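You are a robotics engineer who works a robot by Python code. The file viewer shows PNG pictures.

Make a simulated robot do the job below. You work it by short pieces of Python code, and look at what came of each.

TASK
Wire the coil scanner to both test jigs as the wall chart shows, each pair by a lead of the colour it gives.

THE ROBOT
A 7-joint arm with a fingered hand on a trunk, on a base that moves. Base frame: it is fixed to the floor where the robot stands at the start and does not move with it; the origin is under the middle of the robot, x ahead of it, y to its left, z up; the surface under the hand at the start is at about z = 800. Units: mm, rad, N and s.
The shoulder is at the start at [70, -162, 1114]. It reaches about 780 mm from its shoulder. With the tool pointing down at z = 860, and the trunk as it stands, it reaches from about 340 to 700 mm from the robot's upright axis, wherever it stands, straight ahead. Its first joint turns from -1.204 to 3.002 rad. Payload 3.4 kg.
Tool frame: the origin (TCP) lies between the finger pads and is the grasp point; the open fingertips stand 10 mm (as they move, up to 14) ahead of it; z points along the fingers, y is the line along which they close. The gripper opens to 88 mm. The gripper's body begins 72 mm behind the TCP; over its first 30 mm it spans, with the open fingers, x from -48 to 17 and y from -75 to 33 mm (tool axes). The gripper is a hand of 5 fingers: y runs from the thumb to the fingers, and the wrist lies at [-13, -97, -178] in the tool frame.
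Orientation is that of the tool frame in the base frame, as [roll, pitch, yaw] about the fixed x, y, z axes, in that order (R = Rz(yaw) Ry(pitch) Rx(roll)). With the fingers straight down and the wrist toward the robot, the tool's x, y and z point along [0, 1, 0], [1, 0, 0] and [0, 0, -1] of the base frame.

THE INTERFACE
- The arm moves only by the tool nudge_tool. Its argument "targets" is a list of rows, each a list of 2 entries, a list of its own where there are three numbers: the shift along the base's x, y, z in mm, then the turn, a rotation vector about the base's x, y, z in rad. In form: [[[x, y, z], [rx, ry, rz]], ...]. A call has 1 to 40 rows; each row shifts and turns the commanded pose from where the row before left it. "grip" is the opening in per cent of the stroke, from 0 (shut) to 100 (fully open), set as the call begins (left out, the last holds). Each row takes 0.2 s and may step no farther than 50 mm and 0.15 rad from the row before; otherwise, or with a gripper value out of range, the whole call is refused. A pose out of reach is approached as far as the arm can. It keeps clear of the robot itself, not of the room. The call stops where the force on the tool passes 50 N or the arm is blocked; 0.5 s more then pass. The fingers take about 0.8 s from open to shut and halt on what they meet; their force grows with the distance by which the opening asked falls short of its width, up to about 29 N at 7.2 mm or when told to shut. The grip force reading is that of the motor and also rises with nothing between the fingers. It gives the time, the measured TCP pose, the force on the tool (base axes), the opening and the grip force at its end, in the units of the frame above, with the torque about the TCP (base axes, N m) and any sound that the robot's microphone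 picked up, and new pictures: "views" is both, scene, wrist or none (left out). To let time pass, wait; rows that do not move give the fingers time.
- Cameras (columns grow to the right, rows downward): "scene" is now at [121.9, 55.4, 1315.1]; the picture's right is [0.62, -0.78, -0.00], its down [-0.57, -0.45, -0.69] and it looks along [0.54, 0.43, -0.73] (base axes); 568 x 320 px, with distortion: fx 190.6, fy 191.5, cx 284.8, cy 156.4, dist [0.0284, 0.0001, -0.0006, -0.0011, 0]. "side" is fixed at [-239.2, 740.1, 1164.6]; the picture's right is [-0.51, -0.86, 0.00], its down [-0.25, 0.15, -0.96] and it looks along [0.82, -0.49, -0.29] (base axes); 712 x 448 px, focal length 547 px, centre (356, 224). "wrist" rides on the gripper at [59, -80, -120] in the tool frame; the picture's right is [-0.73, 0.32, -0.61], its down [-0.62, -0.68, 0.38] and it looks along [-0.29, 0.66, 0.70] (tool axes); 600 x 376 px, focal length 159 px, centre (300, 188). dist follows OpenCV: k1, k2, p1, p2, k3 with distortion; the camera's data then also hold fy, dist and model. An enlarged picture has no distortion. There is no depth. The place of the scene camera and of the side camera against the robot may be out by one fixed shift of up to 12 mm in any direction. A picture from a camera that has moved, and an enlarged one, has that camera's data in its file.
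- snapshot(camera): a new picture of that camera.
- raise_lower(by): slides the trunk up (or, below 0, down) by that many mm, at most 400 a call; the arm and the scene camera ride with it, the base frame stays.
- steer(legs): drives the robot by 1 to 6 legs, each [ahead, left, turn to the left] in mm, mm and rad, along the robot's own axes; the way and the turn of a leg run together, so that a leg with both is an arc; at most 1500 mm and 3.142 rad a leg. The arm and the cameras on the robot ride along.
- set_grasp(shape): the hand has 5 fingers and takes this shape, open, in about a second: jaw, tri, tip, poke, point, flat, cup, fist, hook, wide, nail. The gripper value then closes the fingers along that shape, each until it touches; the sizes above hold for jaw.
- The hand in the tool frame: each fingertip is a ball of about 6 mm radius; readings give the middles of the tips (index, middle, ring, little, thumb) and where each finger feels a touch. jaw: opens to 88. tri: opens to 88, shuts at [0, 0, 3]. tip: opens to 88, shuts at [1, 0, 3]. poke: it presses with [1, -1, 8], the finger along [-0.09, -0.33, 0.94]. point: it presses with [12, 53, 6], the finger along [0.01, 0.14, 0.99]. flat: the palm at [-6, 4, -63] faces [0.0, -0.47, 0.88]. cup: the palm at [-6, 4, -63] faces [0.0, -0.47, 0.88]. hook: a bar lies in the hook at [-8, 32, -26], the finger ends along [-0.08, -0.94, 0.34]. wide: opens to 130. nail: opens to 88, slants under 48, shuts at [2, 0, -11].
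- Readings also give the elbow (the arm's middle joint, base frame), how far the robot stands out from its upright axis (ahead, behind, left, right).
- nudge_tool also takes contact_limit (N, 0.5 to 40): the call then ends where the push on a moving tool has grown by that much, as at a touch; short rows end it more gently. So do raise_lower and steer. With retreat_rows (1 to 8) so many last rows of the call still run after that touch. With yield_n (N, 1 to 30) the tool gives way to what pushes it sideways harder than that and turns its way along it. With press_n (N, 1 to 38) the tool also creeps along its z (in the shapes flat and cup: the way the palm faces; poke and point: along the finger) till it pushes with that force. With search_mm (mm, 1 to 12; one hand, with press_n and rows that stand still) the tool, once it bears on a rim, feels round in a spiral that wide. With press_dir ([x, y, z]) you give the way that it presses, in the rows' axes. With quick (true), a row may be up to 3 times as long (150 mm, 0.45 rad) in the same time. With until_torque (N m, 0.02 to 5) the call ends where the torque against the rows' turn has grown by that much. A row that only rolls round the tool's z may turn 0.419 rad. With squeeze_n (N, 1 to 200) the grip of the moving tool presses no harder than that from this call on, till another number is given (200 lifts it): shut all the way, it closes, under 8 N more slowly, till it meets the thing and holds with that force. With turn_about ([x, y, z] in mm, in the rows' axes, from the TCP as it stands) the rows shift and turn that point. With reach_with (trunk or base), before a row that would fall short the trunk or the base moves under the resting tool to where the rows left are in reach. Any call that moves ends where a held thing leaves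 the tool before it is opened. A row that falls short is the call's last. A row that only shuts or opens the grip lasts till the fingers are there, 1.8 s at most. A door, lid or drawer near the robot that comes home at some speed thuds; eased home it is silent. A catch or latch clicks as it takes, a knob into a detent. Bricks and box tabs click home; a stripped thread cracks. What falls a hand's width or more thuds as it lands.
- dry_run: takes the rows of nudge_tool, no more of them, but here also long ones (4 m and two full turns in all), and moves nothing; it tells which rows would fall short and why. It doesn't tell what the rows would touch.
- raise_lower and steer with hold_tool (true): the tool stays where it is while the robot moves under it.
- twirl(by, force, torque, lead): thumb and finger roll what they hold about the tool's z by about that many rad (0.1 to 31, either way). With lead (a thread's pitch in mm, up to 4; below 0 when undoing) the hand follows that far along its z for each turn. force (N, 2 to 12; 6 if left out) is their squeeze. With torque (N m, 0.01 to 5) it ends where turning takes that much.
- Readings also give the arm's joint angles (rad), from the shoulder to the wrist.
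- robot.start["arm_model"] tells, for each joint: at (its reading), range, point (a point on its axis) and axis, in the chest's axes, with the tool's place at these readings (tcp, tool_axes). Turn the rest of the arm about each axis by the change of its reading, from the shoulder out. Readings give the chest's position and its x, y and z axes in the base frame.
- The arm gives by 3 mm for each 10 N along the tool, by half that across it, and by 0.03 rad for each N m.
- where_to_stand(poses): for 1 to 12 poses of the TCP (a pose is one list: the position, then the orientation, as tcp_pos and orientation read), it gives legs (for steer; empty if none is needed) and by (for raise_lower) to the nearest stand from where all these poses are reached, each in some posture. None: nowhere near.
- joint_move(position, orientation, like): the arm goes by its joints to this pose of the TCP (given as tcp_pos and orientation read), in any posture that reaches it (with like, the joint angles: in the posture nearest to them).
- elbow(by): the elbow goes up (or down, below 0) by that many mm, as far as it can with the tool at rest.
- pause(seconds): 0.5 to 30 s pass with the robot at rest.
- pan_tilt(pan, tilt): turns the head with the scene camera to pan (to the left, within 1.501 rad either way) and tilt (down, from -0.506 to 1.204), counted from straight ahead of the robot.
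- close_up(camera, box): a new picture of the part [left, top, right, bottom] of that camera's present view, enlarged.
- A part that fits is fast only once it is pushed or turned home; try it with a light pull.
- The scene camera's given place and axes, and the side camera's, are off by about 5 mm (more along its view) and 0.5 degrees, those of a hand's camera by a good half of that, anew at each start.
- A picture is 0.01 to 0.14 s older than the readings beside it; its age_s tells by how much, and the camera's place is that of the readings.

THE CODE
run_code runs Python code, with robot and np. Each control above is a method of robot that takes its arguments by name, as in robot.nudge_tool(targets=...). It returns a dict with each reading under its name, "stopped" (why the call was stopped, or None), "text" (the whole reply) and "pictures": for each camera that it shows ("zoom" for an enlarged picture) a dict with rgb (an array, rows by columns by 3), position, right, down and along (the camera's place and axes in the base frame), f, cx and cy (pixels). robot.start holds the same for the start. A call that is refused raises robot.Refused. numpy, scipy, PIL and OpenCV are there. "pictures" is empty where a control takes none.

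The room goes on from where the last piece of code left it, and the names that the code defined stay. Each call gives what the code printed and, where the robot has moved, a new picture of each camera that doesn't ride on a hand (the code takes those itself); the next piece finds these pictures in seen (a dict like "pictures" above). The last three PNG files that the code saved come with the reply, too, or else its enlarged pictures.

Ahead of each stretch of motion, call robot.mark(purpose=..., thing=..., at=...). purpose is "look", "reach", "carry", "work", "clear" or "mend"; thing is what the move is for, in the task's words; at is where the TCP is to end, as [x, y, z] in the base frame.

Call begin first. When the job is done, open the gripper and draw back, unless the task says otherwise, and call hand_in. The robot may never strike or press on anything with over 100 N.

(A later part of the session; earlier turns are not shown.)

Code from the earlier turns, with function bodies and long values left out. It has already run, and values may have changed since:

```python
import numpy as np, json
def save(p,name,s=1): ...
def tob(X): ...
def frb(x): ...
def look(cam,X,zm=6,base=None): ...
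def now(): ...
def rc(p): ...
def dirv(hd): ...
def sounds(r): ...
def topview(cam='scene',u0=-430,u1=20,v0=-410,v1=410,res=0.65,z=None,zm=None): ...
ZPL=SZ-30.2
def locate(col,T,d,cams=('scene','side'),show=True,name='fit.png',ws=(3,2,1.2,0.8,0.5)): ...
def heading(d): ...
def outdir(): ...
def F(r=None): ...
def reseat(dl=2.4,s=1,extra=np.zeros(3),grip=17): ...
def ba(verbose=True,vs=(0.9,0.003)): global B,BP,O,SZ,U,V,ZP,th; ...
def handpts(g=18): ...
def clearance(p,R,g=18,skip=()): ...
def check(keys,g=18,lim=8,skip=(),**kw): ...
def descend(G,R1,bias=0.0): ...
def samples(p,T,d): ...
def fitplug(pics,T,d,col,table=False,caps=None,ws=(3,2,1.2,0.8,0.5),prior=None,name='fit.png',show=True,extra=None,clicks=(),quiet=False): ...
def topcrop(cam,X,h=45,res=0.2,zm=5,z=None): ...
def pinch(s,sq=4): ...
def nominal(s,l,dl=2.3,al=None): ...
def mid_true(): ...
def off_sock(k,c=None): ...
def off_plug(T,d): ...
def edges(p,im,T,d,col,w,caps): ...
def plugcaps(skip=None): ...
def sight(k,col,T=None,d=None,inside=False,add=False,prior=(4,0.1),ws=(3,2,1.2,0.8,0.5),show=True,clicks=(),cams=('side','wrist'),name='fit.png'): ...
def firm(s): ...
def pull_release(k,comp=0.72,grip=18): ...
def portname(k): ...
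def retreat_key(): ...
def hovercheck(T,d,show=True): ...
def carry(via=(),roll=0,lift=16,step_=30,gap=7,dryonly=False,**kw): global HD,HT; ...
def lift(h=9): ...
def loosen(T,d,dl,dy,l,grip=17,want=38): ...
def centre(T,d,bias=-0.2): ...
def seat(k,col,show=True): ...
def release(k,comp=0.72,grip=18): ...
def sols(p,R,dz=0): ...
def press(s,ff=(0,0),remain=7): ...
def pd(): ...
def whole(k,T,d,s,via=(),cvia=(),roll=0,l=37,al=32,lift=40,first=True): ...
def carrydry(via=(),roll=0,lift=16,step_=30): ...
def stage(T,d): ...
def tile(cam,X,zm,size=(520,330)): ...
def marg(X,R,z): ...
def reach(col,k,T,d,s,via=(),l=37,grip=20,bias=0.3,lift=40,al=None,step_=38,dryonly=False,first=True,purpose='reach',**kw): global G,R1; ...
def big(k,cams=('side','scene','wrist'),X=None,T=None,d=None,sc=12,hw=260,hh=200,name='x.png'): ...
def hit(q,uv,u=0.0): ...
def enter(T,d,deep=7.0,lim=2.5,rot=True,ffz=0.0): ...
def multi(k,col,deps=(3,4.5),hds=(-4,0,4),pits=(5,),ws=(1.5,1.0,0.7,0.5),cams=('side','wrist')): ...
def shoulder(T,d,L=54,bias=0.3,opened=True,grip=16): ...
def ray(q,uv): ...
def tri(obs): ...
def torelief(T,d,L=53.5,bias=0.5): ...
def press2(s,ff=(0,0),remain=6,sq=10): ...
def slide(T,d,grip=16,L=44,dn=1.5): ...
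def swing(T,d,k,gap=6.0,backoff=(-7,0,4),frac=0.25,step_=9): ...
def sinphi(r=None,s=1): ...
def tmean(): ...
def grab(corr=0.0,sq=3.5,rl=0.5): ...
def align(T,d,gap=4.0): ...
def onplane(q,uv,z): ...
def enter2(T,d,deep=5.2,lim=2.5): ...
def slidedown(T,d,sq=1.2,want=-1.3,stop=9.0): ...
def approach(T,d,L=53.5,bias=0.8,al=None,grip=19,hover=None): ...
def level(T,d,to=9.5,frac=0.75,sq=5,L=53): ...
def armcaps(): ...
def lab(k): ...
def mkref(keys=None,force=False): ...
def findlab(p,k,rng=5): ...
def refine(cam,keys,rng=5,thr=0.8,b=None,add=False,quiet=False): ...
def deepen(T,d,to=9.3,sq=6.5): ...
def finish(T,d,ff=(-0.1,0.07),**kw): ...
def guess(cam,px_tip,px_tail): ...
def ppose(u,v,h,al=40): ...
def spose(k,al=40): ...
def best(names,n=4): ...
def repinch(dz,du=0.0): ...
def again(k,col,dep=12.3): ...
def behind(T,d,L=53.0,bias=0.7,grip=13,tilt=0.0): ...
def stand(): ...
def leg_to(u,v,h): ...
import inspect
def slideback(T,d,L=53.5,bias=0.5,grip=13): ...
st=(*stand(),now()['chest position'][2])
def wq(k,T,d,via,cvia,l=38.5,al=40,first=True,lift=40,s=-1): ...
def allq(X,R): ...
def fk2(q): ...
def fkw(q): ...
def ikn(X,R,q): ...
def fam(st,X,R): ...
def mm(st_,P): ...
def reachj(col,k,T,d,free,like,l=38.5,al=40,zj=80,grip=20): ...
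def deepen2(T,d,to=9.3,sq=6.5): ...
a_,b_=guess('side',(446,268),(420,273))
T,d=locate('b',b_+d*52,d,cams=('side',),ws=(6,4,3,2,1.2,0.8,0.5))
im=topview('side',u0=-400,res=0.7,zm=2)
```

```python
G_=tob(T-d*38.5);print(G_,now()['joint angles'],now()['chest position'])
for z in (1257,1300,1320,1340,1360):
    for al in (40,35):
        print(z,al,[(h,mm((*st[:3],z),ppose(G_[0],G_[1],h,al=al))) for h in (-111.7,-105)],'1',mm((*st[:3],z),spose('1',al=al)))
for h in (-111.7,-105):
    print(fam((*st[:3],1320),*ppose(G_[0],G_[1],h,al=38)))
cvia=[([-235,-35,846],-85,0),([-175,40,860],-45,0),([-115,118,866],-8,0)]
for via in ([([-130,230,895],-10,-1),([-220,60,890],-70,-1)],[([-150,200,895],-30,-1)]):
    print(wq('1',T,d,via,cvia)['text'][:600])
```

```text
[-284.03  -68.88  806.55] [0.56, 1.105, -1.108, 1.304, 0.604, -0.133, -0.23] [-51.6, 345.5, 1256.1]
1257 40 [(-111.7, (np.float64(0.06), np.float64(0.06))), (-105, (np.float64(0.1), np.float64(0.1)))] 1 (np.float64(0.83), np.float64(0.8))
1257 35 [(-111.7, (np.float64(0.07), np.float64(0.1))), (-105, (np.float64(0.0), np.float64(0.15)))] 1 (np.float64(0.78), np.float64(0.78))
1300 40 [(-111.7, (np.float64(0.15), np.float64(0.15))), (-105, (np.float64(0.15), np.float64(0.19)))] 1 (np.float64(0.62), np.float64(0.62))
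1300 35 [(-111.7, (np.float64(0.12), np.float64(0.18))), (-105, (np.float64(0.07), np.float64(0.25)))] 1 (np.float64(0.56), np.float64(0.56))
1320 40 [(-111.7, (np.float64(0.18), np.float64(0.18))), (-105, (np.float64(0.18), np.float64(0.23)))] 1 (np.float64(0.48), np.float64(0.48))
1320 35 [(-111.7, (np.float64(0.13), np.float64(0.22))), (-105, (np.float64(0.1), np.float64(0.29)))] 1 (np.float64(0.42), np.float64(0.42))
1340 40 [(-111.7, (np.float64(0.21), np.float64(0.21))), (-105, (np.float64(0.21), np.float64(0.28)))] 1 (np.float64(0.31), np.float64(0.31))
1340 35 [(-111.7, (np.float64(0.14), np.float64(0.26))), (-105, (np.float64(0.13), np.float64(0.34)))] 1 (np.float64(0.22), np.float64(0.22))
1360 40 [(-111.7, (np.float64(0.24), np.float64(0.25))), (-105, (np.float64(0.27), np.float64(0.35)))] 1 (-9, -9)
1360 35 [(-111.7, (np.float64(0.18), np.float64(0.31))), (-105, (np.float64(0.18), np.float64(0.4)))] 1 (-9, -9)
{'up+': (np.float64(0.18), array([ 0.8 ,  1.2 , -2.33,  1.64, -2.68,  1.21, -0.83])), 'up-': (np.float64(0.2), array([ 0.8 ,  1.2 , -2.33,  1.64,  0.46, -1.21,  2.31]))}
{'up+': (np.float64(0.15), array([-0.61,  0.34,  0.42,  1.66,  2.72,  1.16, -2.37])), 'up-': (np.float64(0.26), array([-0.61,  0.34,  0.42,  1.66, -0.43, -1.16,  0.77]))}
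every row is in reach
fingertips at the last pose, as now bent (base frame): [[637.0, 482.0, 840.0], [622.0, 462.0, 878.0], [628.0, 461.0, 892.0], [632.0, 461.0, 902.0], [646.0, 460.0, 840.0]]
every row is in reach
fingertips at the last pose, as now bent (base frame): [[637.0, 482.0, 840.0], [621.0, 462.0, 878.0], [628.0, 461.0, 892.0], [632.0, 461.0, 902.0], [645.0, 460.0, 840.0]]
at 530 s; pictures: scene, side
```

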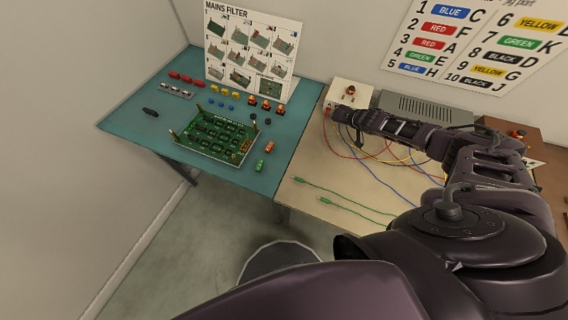

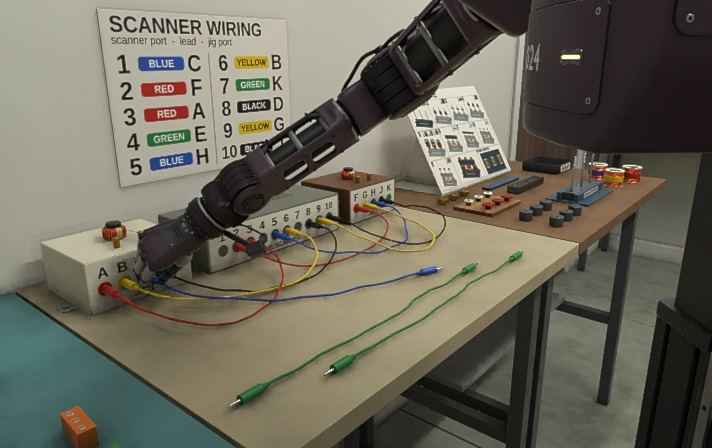

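```python
via=[([-150,200,895],-30,-1)]
r=whole('1',T,d,-1,via=via,cvia=cvia,al=38,l=38.5)
if r['text'].startswith('every'):
    reach('b','1',T,d,-1,via=via,step_=45,al=38,l=38.5,first=True)
    c=hovercheck(T,d);print(c);print(carrydry(via=cvia,step_=26))
```

```text
whole: 10 rows; every row is in reach
clear: {'plugB': (4.0, 'index', 0.02), 'plugC': (4.5, 'thumb', 0.02), 'plugD': (5.4, 'thumb', 0.02)} | every row is in reach
go 16 rows; err [-0.68 -3.05  3.49] [ 0.01 -0.18 -0.08] F [-0.19  0.06  0.3 ] gap 16.5 0.1 q [-0.53  0.17  0.71  1.95 -0.4  -1.35  0.41] cz 1257.3 stop None
hover: wrist-vs-fixed lateral -0.9 along -1.5, hd diff -0.2 n [39]; tips lateral off 1.1, height 15.9
-0.4269061485398962
carry+push: 23 every row is in reach
True
at 534 s; pictures: scene, side, h.png
```

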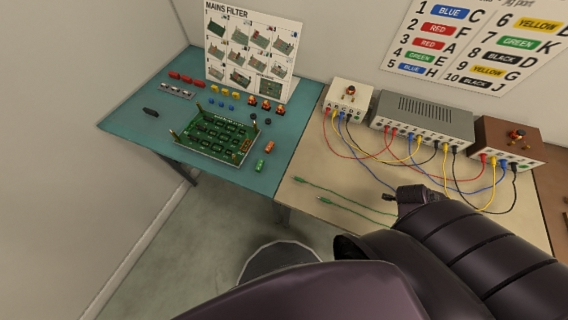

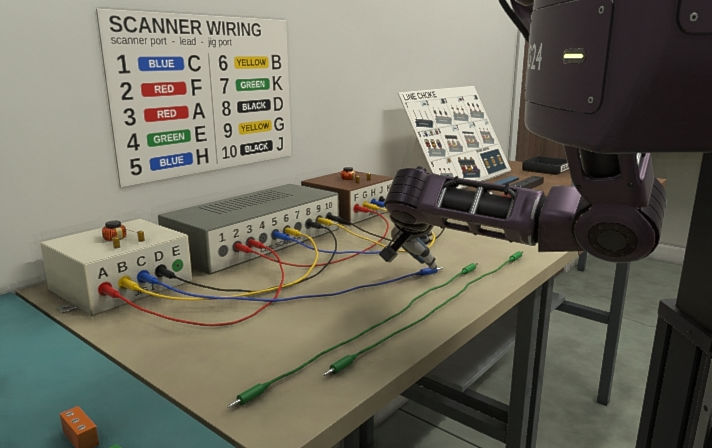

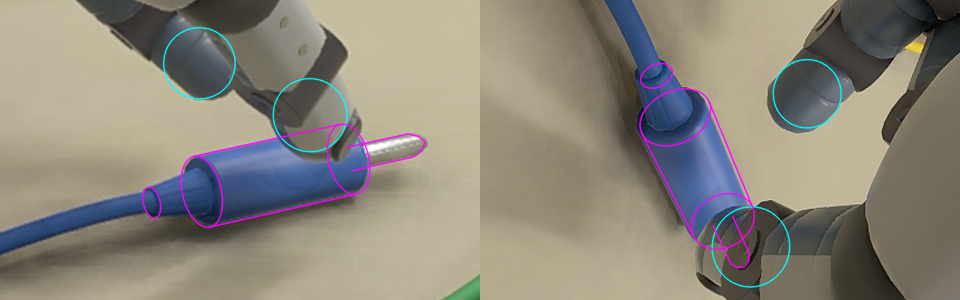

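```python
ok=grab(c,sq=4)
print('grab',ok,now()['joint angles'],now()['elbow'])
if ok and carrydry(via=cvia,step_=26):
    T,d=carry(via=cvia,lift=13,step_=26)
    if T is not None:
        T,d,ok=enter2(T,d,deep=7.5,lim=3.5)
        print('enter',ok,tob(T))
```

```text
touch down: heights [0.9, 1.8] F [ 0.82 -0.07  0.  ] None stop
pinch dist 19.7 gap 4.6 gf 4.1 below [1.7, 0.9] F [-0.41  0.35  2.3 ] [ 0.7 11.3  3.5] [-0.4 -8.4  2.7]
grab True [-0.506, 0.166, 0.689, 1.897, -0.428, -1.319, 0.429] [117.8, 183.5, 983.0]
carry+push: 23 every row is in reach
clear: {} | every row is in reach
go 19 rows; err [ 2.01 -0.62  1.13] [-0.34  0.01 -0.15] F [-0.38 -0.19  0.1 ] gap 4.3 3.6 q [ 0.18  1.35 -0.92  1.22  0.17  0.29  0.26] cz 1257.0 stop None
held: gap 4.3 [-0.3, 1.4]
wrist marks 4(-0.5 0.1) '2(-1.0 -0.2) '3(-0.7 -0.2) corr [-1.06  0.61  0.41] res 0.5
sight 1: depth -4.27 dv -0.06 dz 1.39 hd -0.0 pitch 2.9 n [29, 20] res 0.06 sd [0.34 0.4  0.28] corr [-1.21  0.61  0.46] | tips to plug axis (out,y,l) (3.72, 0.1, 40.0)
enter: depth by arm 5.8 F [-2.16 -1.06  0.  ] 4.0 [0.1, 2.8] 18.7  t 542.7
wrist marks 4(-0.2 0.3) '2(-0.2 0.2) '3(-0.2 0.2) corr [-0.09  0.2  -0.16] res 0.2
sight 1: depth 4.82 dv -0.06 dz 0.22 hd -0.7 pitch 3.5 n [18, 21] res 0.08 sd [0.32 0.17 0.17] corr [-0.11  0.2  -0.14] | tips to plug axis (out,y,l) (3.01, -0.48, 37.9)
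enter True [  4.82 134.94 836.97]
at 543 s; pictures: scene, side, fit.png
```

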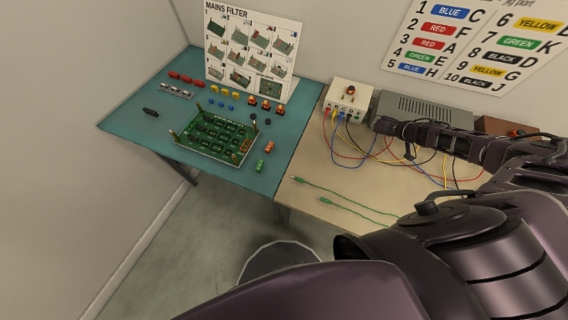

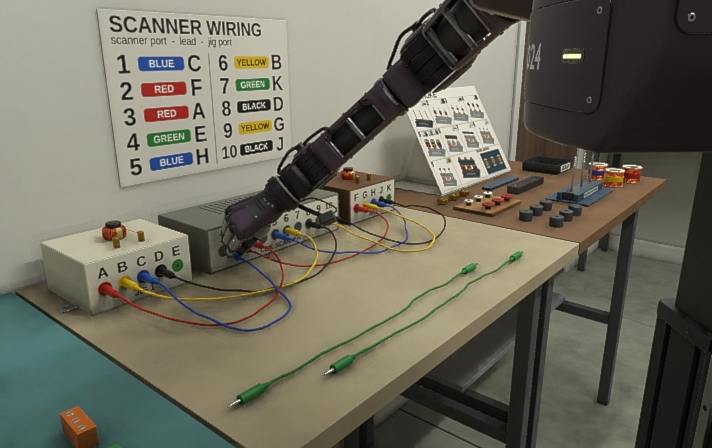

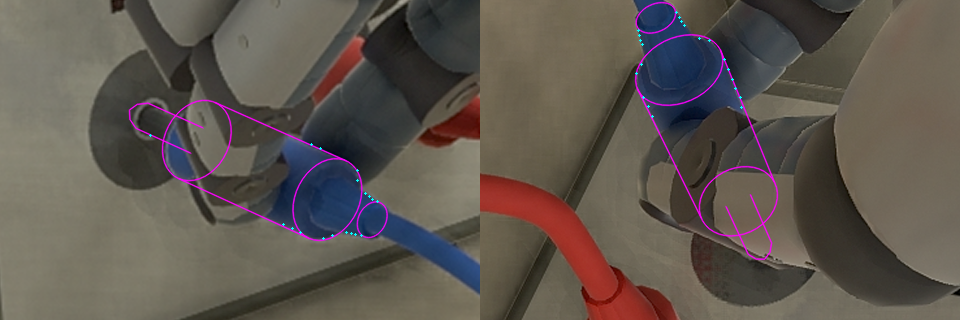

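```python
T,d,ok=deepen2(T,d,sq=6)
print(ok,tob(T))
if ok: T,d,ok=finish(T,d)
```

```text
deepen: up 1.1 side -0.4 F [-3.54  0.15  0.4 ] dist 18.6 6.0 [1.6, 1.6]
wrist marks 4(0.4 -1.2) '3(0.6 -1.2) corr [ 0.5  -0.46  1.01] res 0.4
sight 1: depth 9.41 dv 0.15 dz 0.37 hd 1.7 pitch 2.2 n [20, 21] res 0.09 sd [0.36 0.21 0.2 ] corr [ 0.2  -0.46  1.11] | tips to plug axis (out,y,l) (4.21, -0.29, 34.8)
True [  9.41 135.15 837.12]
wrist marks 4(1.4 0.3) '2(1.4 0.1) '3(1.5 0.3) corr [-0.08 -1.35 -0.13] res 0.4
sight 1: depth 9.73 dv 0.01 dz 0.36 hd 0.7 pitch 2.0 n [17, 11] res 0.09 sd [0.25 0.2  0.19] corr [-0.2  -1.38 -0.12] | tips to plug axis (out,y,l) (-0.33, 2.88, 54.0)
to socket axis -1.9 3.5 trim [0.5  1.6  0.32]
relief pinch: dist 14.4 [0.3, 1.1] [ 0.66 -0.23 -0.2 ] 4.6
 push [-15.5   -0.23   1.5 ] [] u -40.0 [1.1, 0.9] dist 13.5 9.6
 push [-14.98   1.29   3.3 ] [] u -37.8 [1.4, 0.6] dist 13.4 5.7
 push [-14.22   1.03   3.2 ] ['heard: snap'] u -33.4 [0.2, 0.1] dist 13.3 4.9
snap True seat 15.6 [18]
at 550 s; pictures: scene, side, fit.png, s.png
```

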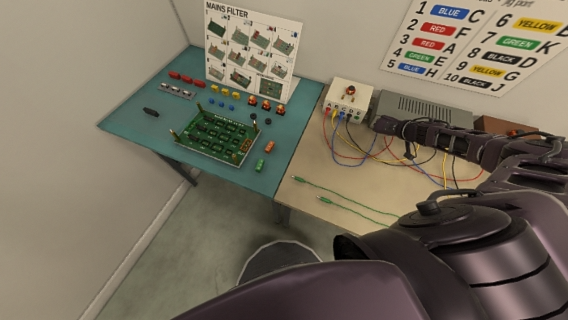

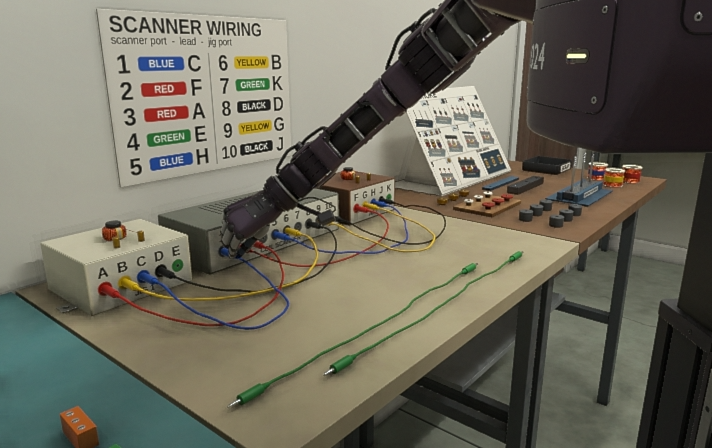

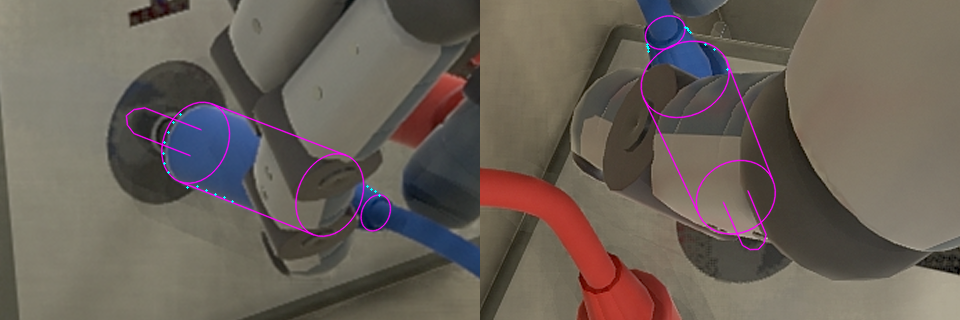

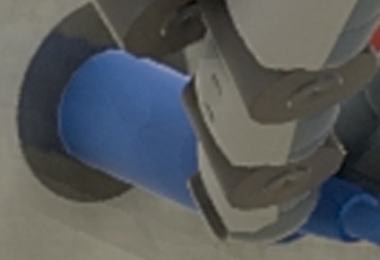

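```python
release('1',comp=0.75,grip=11)
TL,dL=locate('g',frb([-332,382,0]),dirv(90),cams=('side','scene'),ws=(4,3,2,1.2,0.8,0.5),name='fitL.png')
TR,dR=locate('g',frb([-335,-160,0]),dirv(-90),cams=('side',),ws=(6,4,3,2,1.2,0.8,0.5),name='fitR.png')
im=topview('side',u0=-400,res=0.7,zm=2);save(im,'t.png')
for nm,(T_,d_) in (('L',(TL,dL)),('R',(TR,dR))):
    g_=tob(T_-d_*38.5);print(nm,g_,heading(d_),fam((*st[:3],1257),*ppose(g_[0],g_[1],heading(d_))))
for h in (100,110,120): print(h,fam((*st[:3],1257),*ppose(-325,320,h)))
print(now()['joint angles'])
```

```text
open 8.7 [-0.07 -0.82 -0.8 ]
fit tip [-332.23  381.72  806.55] hd 89.6 pitch 0.0 n [61, 62] med res 0.06 sd [0.05 0.1  0.  ]
fit tip [-334.71 -160.37  806.55] hd -89.9 pitch 0.0 n [62] med res 0.05 sd [0.1 0.2 0. ]
L [-332.5   343.22  806.55] 89.60562339882739 {'up+': (np.float64(0.69), array([ 0.88,  1.08, -1.75,  1.58, -0.65,  0.73,  0.16])), 'up-': (np.float64(0.33), array([ 0.24,  0.97, -0.8 ,  1.58,  1.95, -1.04, -2.67]))}
R [-334.75 -121.87  806.55] -89.94081729390338 {'up+': (np.float64(0.1), array([-1.04,  0.33,  0.52,  1.94,  2.77,  0.92, -2.4 ])), 'up-': (np.float64(0.11), array([-1.04,  0.33,  0.52,  1.94, -0.37, -0.92,  0.74]))}
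100 {'up+': (np.float64(0.52), array([ 1.02,  1.05, -1.94,  1.48, -0.58,  0.89, -0.01])), 'up-': (np.float64(0.17), array([ 0.31,  0.98, -0.84,  1.48,  1.97, -1.23, -2.83]))}
110 {'up+': (np.float64(0.41), array([ 1.12,  0.97, -2.07,  1.4 , -0.57,  1.01, -0.11])), 'up-': (np.float64(0.09), array([ 1.26,  0.91, -2.32,  1.4 ,  2.77, -0.95,  2.9 ]))}
120 {'up+': (np.float64(0.3), array([ 1.19,  0.88, -2.17,  1.32, -0.57,  1.11, -0.2 ])), 'up-': (np.float64(0.12), array([ 1.25,  0.85, -2.29,  1.32,  2.66, -1.08,  2.88]))}
[0.19, 1.316, -0.895, 1.176, 0.047, 0.307, 0.356]
at 552 s; pictures: scene, side, fitL.png, fitR.png, t.png
```

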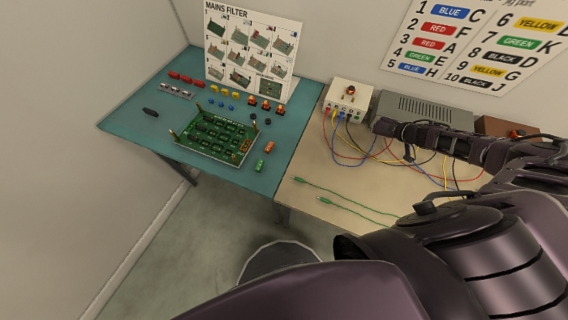

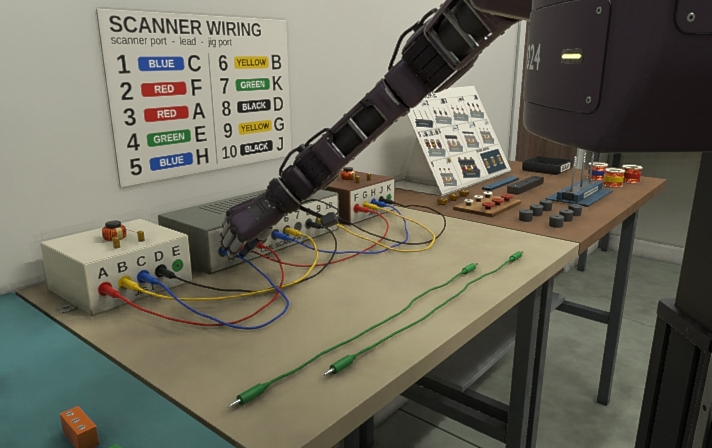

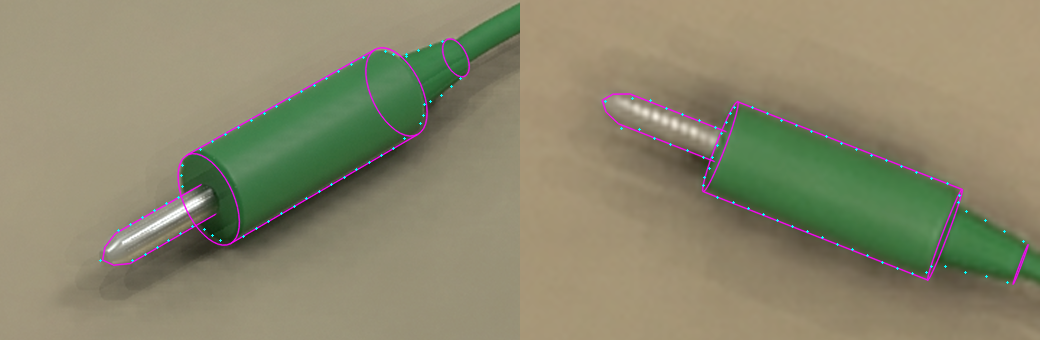

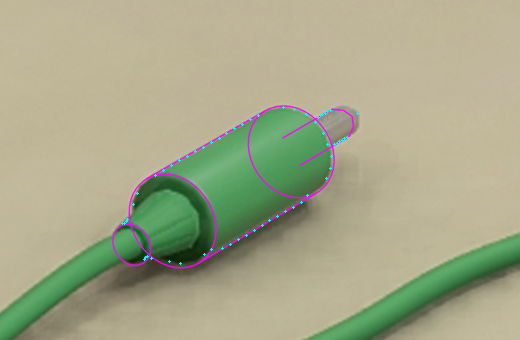

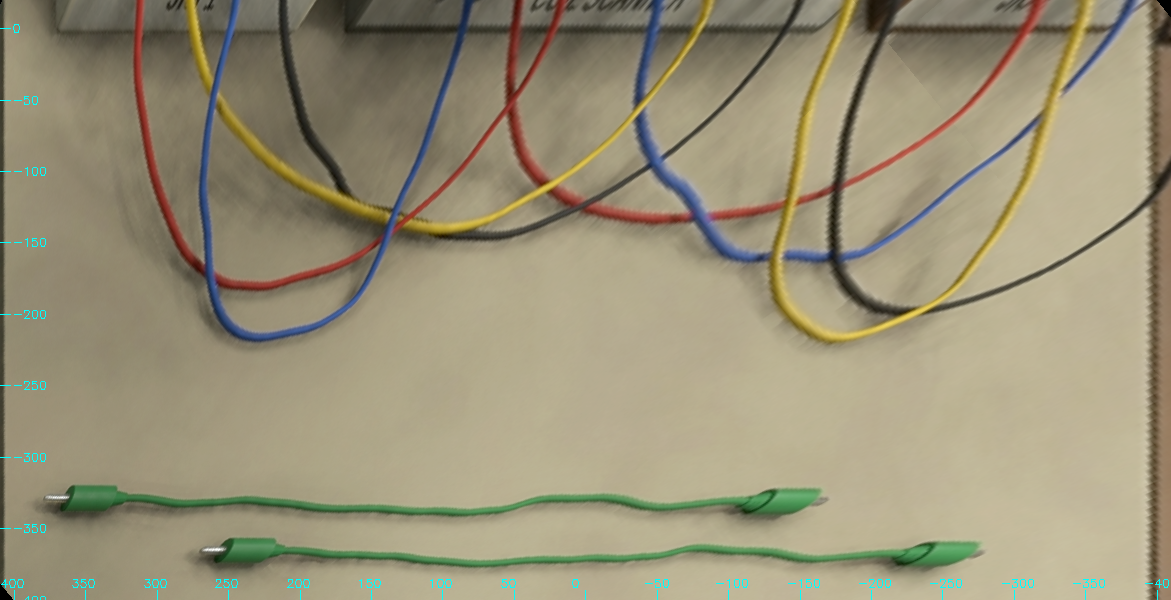

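```python
T,d=TR,dR
cvia=[([-270,-104,848],-72,0),([-185,-50,864],-42,0),([-108,30,868],-8,0)]
for via in ([([-170,80,895],-30,-1)],[([-150,110,895],-15,-1),([-260,-20,885],-70,-1)],[([-170,60,895],-50,-1)]):
    r=whole('4',T,d,-1,via=via,cvia=cvia,al=40,l=38.5)
    if r['text'].startswith('every'):
        reach('g','4',T,d,-1,via=via,step_=45,al=40,l=38.5,first=True)
        c=hovercheck(T,d);print(c);print(carrydry(via=cvia,step_=26));break
```

```text
whole: 10 rows; every row is in reach
clear: {'plug1': (5.8, 'thumb', 0.02), 'plug2': (5.5, 'thumb', 0.02)} | every row is in reach
go 14 rows; err [-0.33  0.75  1.75] [ 0.29  0.11 -0.12] F [ 0.1   0.28 -0.2 ] gap 15.9 0.0 q [-0.8   0.01  0.85  1.99 -0.18 -0.81  0.1 ] cz 1256.0 stop None
hover: wrist-vs-fixed lateral 0.3 along -0.7, hd diff -0.6 n [37]; tips lateral off 0.2, height 14.8
0.16166616566035225
carry+push: 20 would fall short: row 11 (row 11: joint 1 at its end (1 is at the shoulder); short by 15.0 mm and 0.087 rad; another posture of the arm reaches the last pose; with reach_with the robot looks for a place from which the rows are in reach)
False
at 556 s; pictures: scene, side, h.png
```

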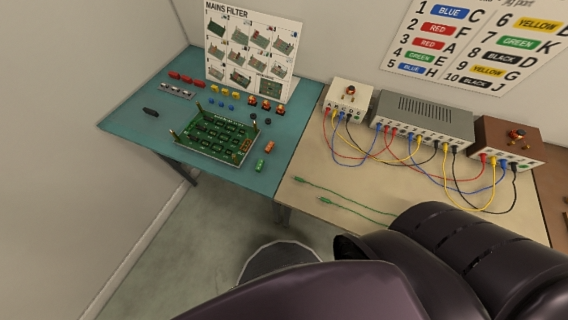

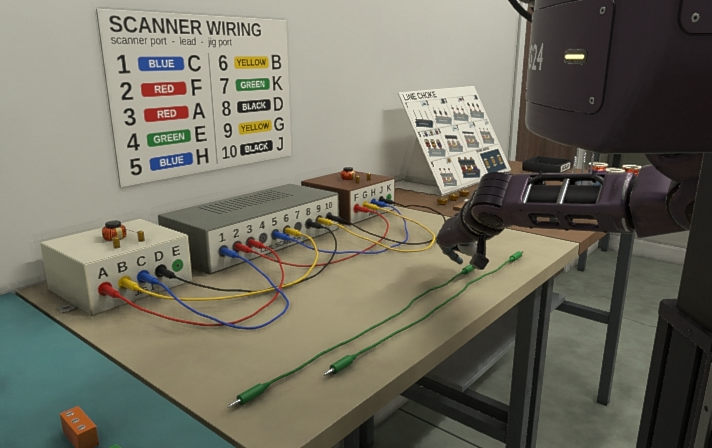

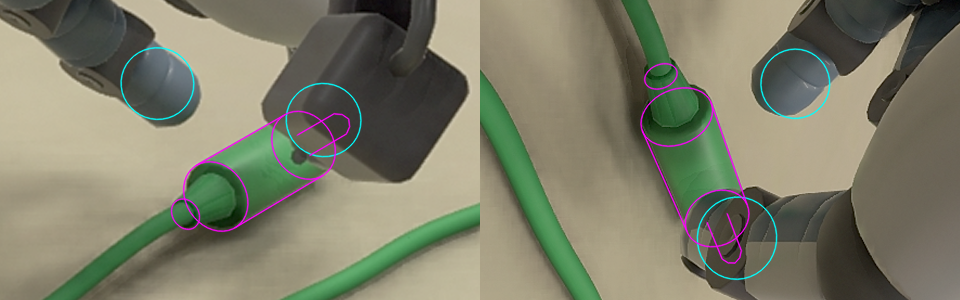

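```python
cands=[[([-270,-104,848],-72,0),([-185,-50,864],-42,0),([-108,30,868],-8,0)],
[([-265,-95,848],-82,0),([-185,-20,864],-58,0),([-112,40,868],-15,0)],
[([-265,-85,848],-78,0),([-190,0,864],-50,0),([-112,45,868],-12,0)],
[([-260,-100,848],-85,0),([-175,-30,864],-62,0),([-108,35,868],-20,0)],
[([-270,-70,848],-75,0),([-195,15,864],-42,0),([-112,48,868],-8,0)],
[([-280,-104,848],-60,0),([-200,-40,864],-25,0),([-108,35,868],-3,0)],
[([-260,-80,848],-88,0),([-180,10,864],-62,0),([-112,50,868],-18,0)]]
for cv in cands:
    print([carrydry(via=cv,step_=s_,lift=l_) for s_,l_ in ((26,1),(24,4))])
```

```text
carry+push: 20 would fall short: row 11 (row 11: joint 1 at its end (1 is at the shoulder); short by 18.0 mm and 0.105 rad; another posture of the arm reaches the last pose; with reach_with the robot looks for a place from which the rows are in reach)
carry+push: 20 would fall short: row 11 (row 11: joint 1 at its end (1 is at the shoulder); short by 19.0 mm and 0.105 rad; another posture of the arm reaches the last pose; with reach_with the robot looks for a place from which the rows are in reach)
[False, False]
carry+push: 21 every row is in reach
carry+push: 22 every row is in reach
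[True, True]
carry+push: 21 every row is in reach
carry+push: 22 every row is in reach
[True, True]
carry+push: 21 every row is in reach
carry+push: 22 every row is in reach
[True, True]
carry+push: 21 every row is in reach
carry+push: 21 every row is in reach
[True, True]
carry+push: 21 every row is in reach
carry+push: 22 every row is in reach
[True, True]
carry+push: 22 every row is in reach
carry+push: 23 every row is in reach
[True, True]
at 556 s; pictures: scene, side
```

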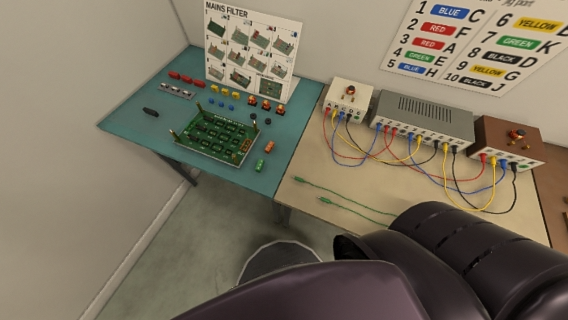

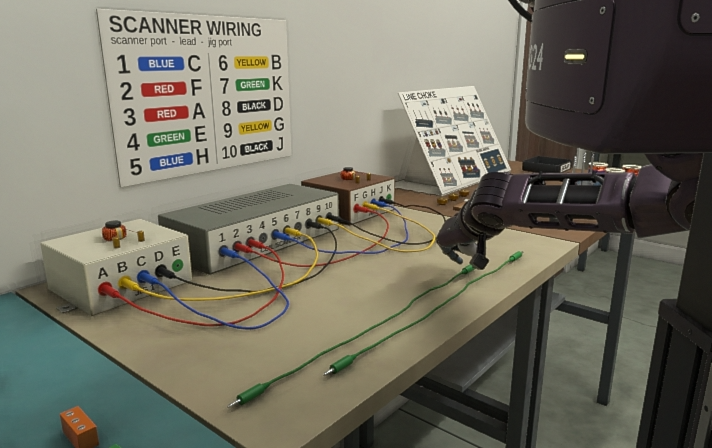

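```python
ok=grab(c,sq=4)
print('grab',ok,now()['joint angles'])
if ok:
    for cvia in (cands[2],cands[1],cands[4],cands[6]):
        if carrydry(via=cvia,step_=26,lift=13):
            T,d=carry(via=cvia,lift=13,step_=26)
            if T is not None:
                T,d,ok=enter2(T,d,deep=7.5,lim=3.5)
                print('enter',ok,tob(T))
            break
```

```text
touch down: heights [2.1, 2.6] F [-0.7 -0.5  1. ] [[3.4, 15.8, 10.2], None, None, None, None] stop
pinch dist 19.4 gap 4.4 gf 3.5 below [0.7, 0.8] F [1.4  0.69 0.8 ] [0.  9.7 4. ] [-0.2 -9.7  3.6]
grab True [-0.78, 0.016, 0.845, 1.943, -0.201, -0.782, 0.105]
carry+push: 21 every row is in reach
clear: {} | every row is in reach
go 17 rows; err [-158.37  -58.02   22.17] [  0.33  -0.03 -54.83] F [-0.13  0.25  0.9 ] gap 0.0 4.2 q [-0.84  0.44  0.66  2.01  0.13 -0.71 -0.11] cz 1257.3 stop stopped in row 10: the held thing left the tool; the commanded pose is now the measured one
held: gap 0.0 [None, None]
at 561 s; pictures: scene, side
```

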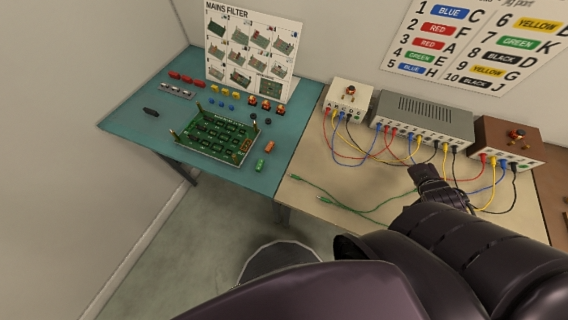

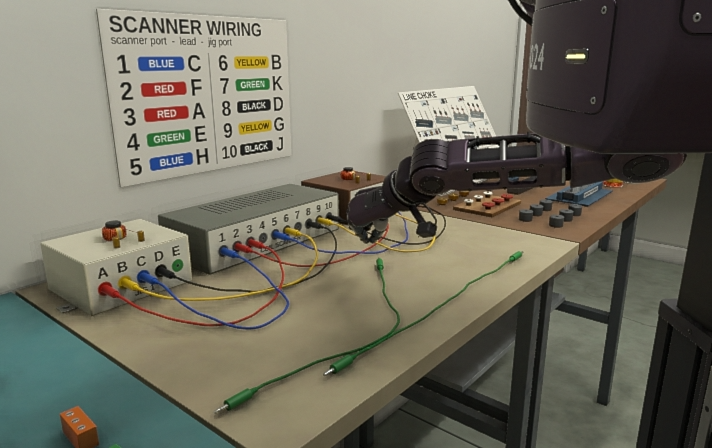

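```python
print(sounds(now()), tob(now()['tcp_pos']))
im=topview('side',u0=-420,res=0.7,zm=2);save(im,'t.png')
p=look('side',frb([-215,-20,ZPL]),6);save(p['rgb'],'a.png')
p=look('side',frb([-350,340,ZPL]),4);save(p['rgb'],'b.png')
```

```text
[] [-205.23  -12.72  862.8 ]
at 562 s; pictures: t.png, a.png, b.png
```

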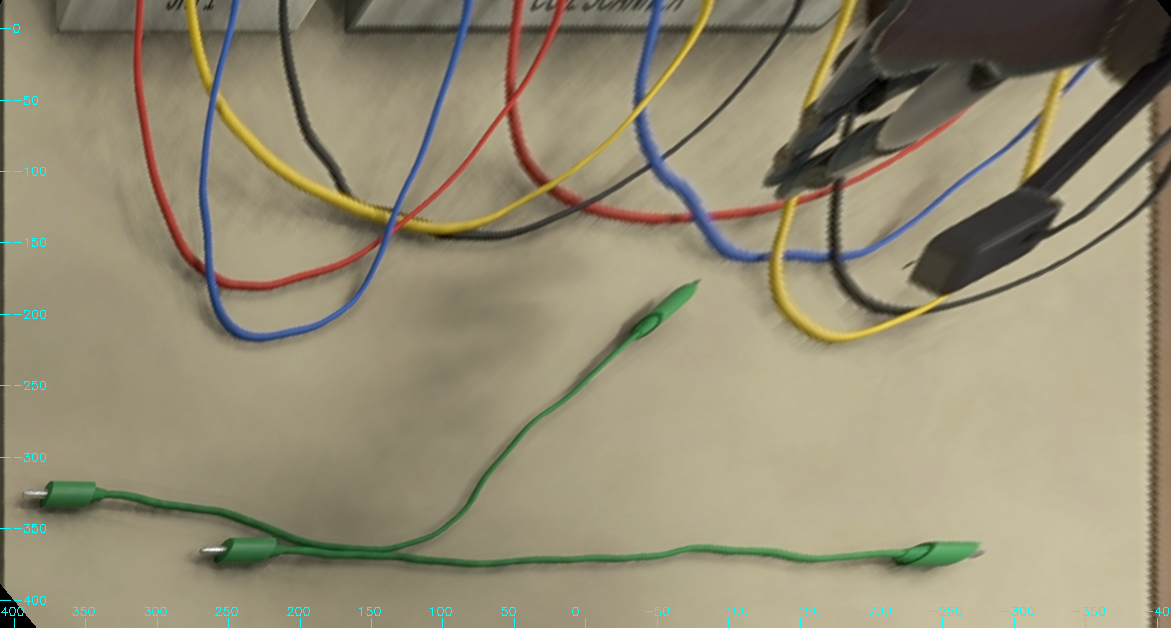

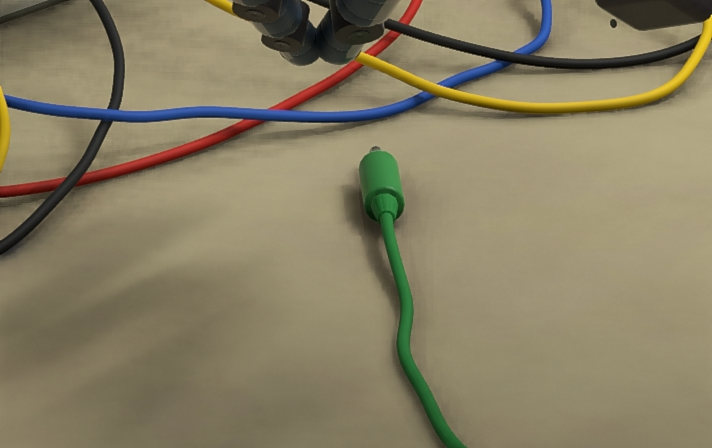

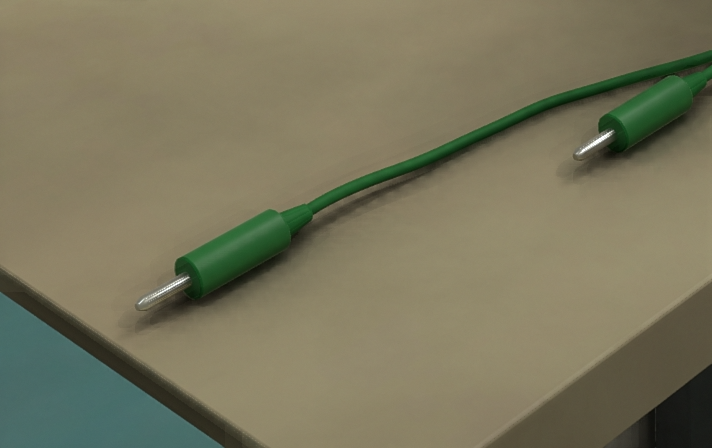

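```python
a_=onplane(p if False else look('side',frb([-215,-20,ZPL]),6),(374,149),ZPL);b_=onplane(look('side',frb([-215,-20,ZPL]),6),(386,216),ZPL)
d=(a_-b_)/np.linalg.norm(a_-b_);print(tob(a_),tob(b_),heading(d))
T,d=locate('g',b_+d*56,d,cams=('side','wrist'),ws=(6,4,3,2,1.2,0.8,0.5))
print(tob(T),heading(d))
```

```text
[-181.52  -71.7   806.55] [-217.88  -30.44  806.55] -48.60652820470686
fit tip [-183.32  -70.8   806.55] hd -48.7 pitch 0.0 n [46, 62] med res 0.23 sd [0.28 0.16 0.  ]
[-183.32  -70.8   806.55] -48.65516559342117
at 562 s; pictures: fit.png
```

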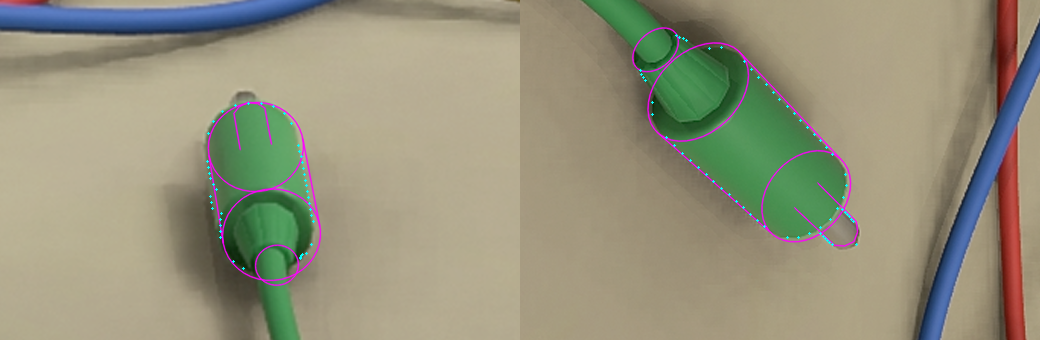

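```python
T2,d2=locate('g',T,d,cams=('side',),ws=(2,1.2,0.8,0.5))
e=T2-T;T=T+(e-d*(e@d))*0.7+d*(e@d)*0.4;d=(d+d2)/np.linalg.norm(d+d2);print(tob(T),heading(d))
cvia=[([-172,-10,852],-33,0),([-110,36,866],-7,0)]
r=whole('4',T,d,-1,cvia=cvia,al=40,l=38,first=False,lift=32)
if r['text'].startswith('every'):
    reach('g','4',T,d,-1,step_=25,al=40,l=38,first=False,lift=32,purpose='mend')
    c=hovercheck(T,d);print(c,pd());print(carrydry(via=cvia,step_=24,lift=1))
```

```text
fit tip [-182.51  -71.36  806.55] hd -49.4 pitch 0.0 n [46] med res 0.12 sd [0.25 0.17 0.01]
[-182.95  -70.98  806.55] -49.044504686071726
whole: 7 rows; every row is in reach
clear: {} | every row is in reach
go 4 rows; err [ 0.1  -2.15 -0.55] [ 0.07  0.02 -0.22] F [ 0.54 -0.29  0.3 ] gap 17.7 0.0 q [-0.89  0.48  0.61  1.8   0.18 -0.42 -0.16] cz 1256.3 stop None
hover: wrist-vs-fixed lateral 1.9 along 2.2, hd diff 0.2 n [38]; tips lateral off -2.2, height 13.0
0.9699552985588279 30.3
carry+push: 14 every row is in reach
True
at 563 s; pictures: scene, side, fit.png, h.png
```

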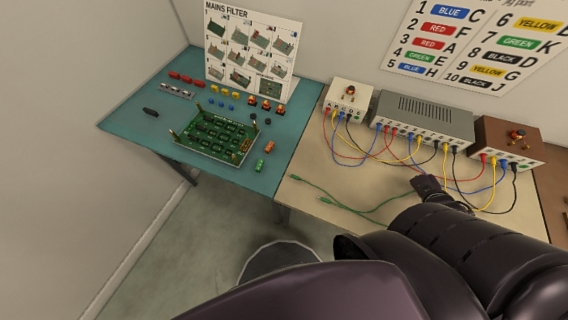

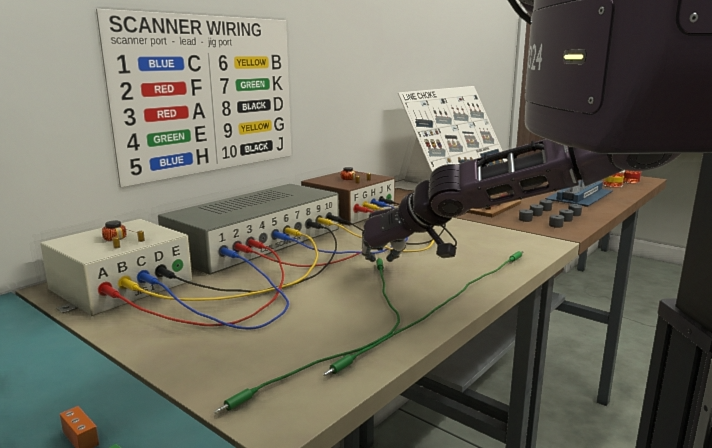

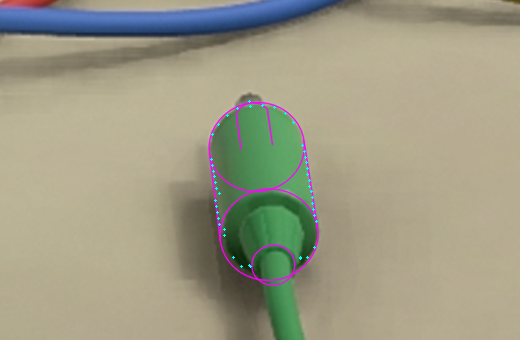

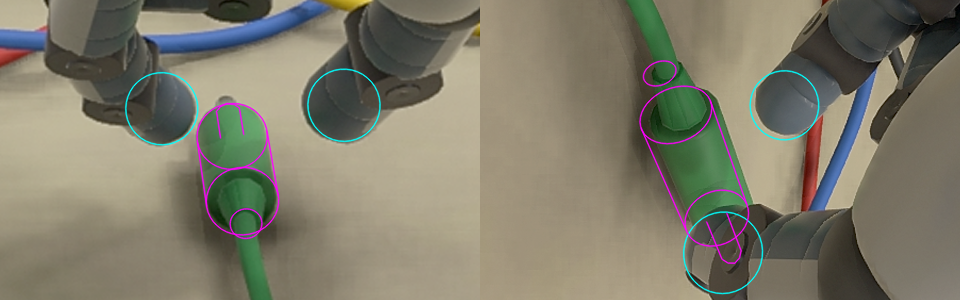

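```python
ok=grab(0.4,sq=4)
print('grab',ok,now()['joint angles'])
if ok and carrydry(via=cvia,step_=24,lift=13):
    T,d=carry(via=cvia,lift=13,step_=24)
    if T is not None:
        T,d,ok=enter2(T,d,deep=7.5,lim=3.5)
        print('enter',ok,tob(T))
```

```text
touch down: heights [1.6, 2.6] F [-0.69  0.45  1.8 ] [[3.1, 15.9, 10.1], None, None, None, None] stop
pinch dist 19.9 gap 7.3 gf 3.6 below [1.0, 2.2] F [-0.1 -0.6  0.5] [1.1 8.8 3.3] [ -0.8 -11.    2. ]
grab True [-0.855, 0.473, 0.59, 1.768, 0.15, -0.419, -0.171]
carry+push: 15 every row is in reach
clear: {} | every row is in reach
go 11 rows; err [ 0.98 -0.94  0.07] [ 0.07  0.18 -0.06] F [-0.41 -0.28 -0.3 ] gap 7.1 3.2 q [-0.28  1.27 -0.37  0.99 -0.04  0.56  0.3 ] cz 1256.8 stop None
held: gap 7.1 [1.4, 2.6]
wrist marks 7(0.3 -0.6) '5(0.0 -0.9) '6(0.2 -0.8) corr [-0.58 -0.24  0.88] res 0.6
sight 4: depth -6.13 dv -2.10 dz -0.22 hd -1.4 pitch 1.6 n [34, 22] res 0.10 sd [0.33 0.4  0.24] corr [-0.54 -0.21  0.94] | tips to plug axis (out,y,l) (3.79, -0.24, 38.0)
enter: depth by arm 6.8 F [-3.64 -0.45 -0.4 ] 2.8 [1.0, 1.8] 21.1  t 571.0
wrist marks 7(1.2 0.5) '5(1.1 0.4) '6(1.2 0.4) corr [-0.28 -1.17 -0.31] res 0.1
sight 4: depth 5.61 dv -0.07 dz 0.13 hd -2.4 pitch 0.2 n [29, 22] res 0.08 sd [0.25 0.18 0.16] corr [-0.03 -1.17 -0.34] | tips to plug axis (out,y,l) (2.77, 1.6, 36.4)
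enter True [  5.61  44.93 836.88]
at 571 s; pictures: scene, side, fit.png
```

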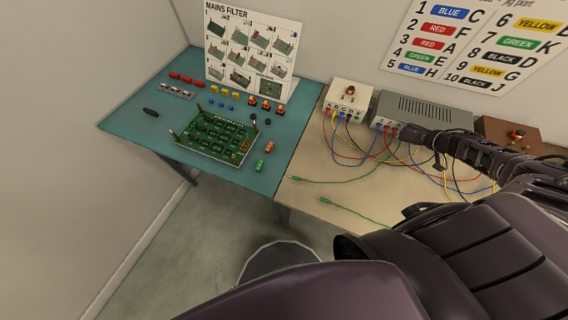

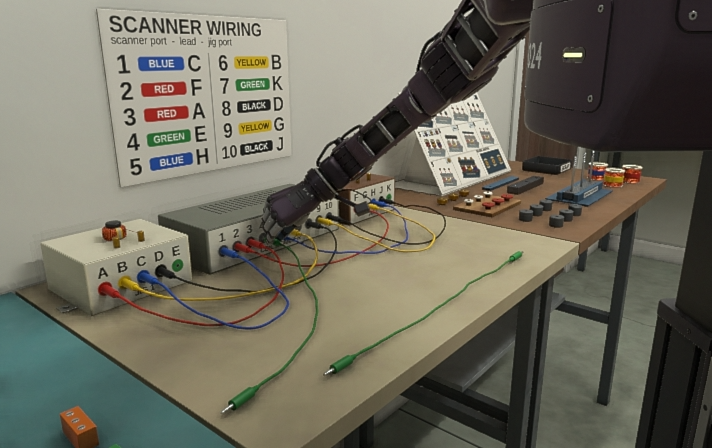

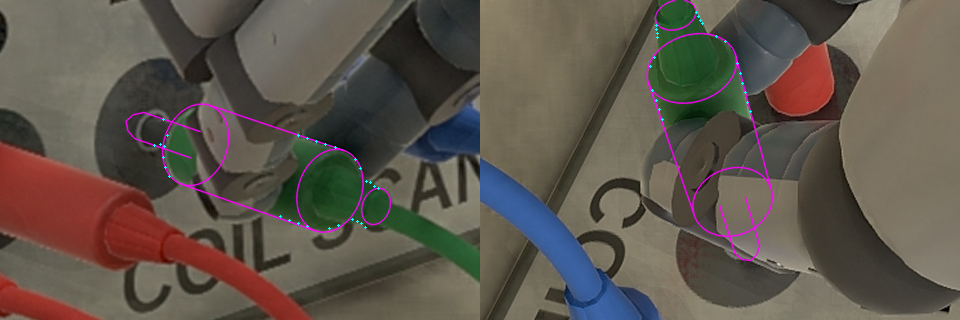

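```python
T,d,ok=deepen2(T,d,sq=6.2)
print(ok,tob(T))
if ok: T,d,ok=finish(T,d)
```

```text
deepen: up -0.9 side -1.0 F [-4.43 -0.61 -0.4 ] dist 18.9 6.4 [1.5, 2.4]
wrist marks 7(0.9 0.9) '5(0.8 0.7) '6(0.8 0.8) corr [-0.38 -0.84 -0.6 ] res 0.2
sight 4: depth 8.88 dv -0.24 dz 0.35 hd -2.0 pitch 2.6 n [26, 21] res 0.09 sd [0.27 0.19 0.19] corr [-0.63 -0.9  -0.74] | tips to plug axis (out,y,l) (2.48, 0.85, 36.2)
True [  8.88  44.76 837.1 ]
wrist marks 7(-1.1 -0.6) '5(-0.9 -0.6) '6(-1.0 -0.6) corr [0.35 1.04 0.51] res 0.2
sight 4: depth 9.39 dv -0.17 dz 0.46 hd -1.4 pitch 3.4 n [22, 8] res 0.08 sd [0.23 0.2  0.18] corr [0.43 1.06 0.52] | tips to plug axis (out,y,l) (2.16, -1.81, 52.9)
to socket axis -0.5 -2.9 trim [-0.05 -1.18 -0.57]
relief pinch: dist 13.3 [1.8, 2.6] [-1.2  -0.12  0.7 ] 4.6
pinch off centre
at 575 s; pictures: scene, side, fit.png
```

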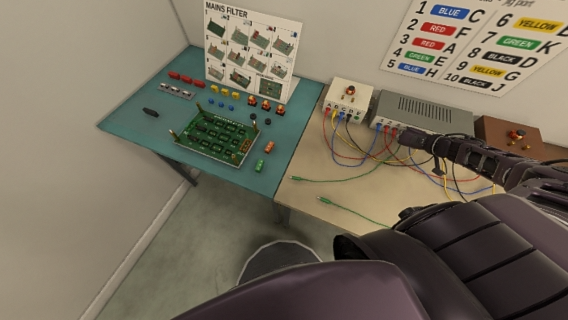

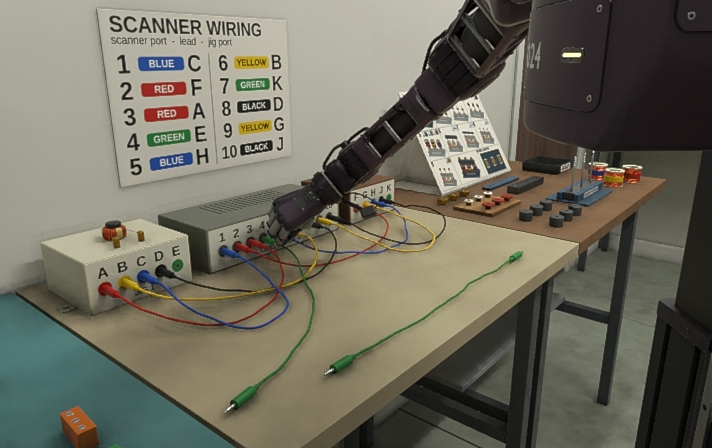

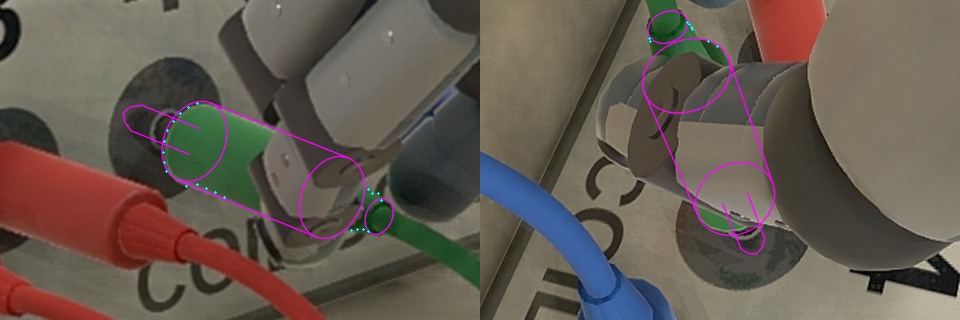

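```python
ok=repinch(-2.0)
print(ok)
if ok:
    ok=press2(-1,ff=(-0.12,0.16),remain=6.6,sq=10)
    dep,n,im=seat('4','g');print('snap',ok,'seat',round(dep,1),n);save(im,'s.png')
```

```text
relief pinch: dist 14.5 [-0.9, 0.4] [-1.2  -0.44  0.7 ] 4.9
True
 push [-12.77   0.33   1.2 ] [] u -39.7 [-0.9, 1.0] dist 13.9 10.1
 push [-12.49  -0.08   0.4 ] ['heard: snap'] u -36.7 [-0.0, 1.1] dist 13.9 10.0
 home [-13.72   0.02   0.5 ] u -36.2 13.8
snap True seat 15.4 [9]
at 580 s; pictures: scene, side, s.png
```

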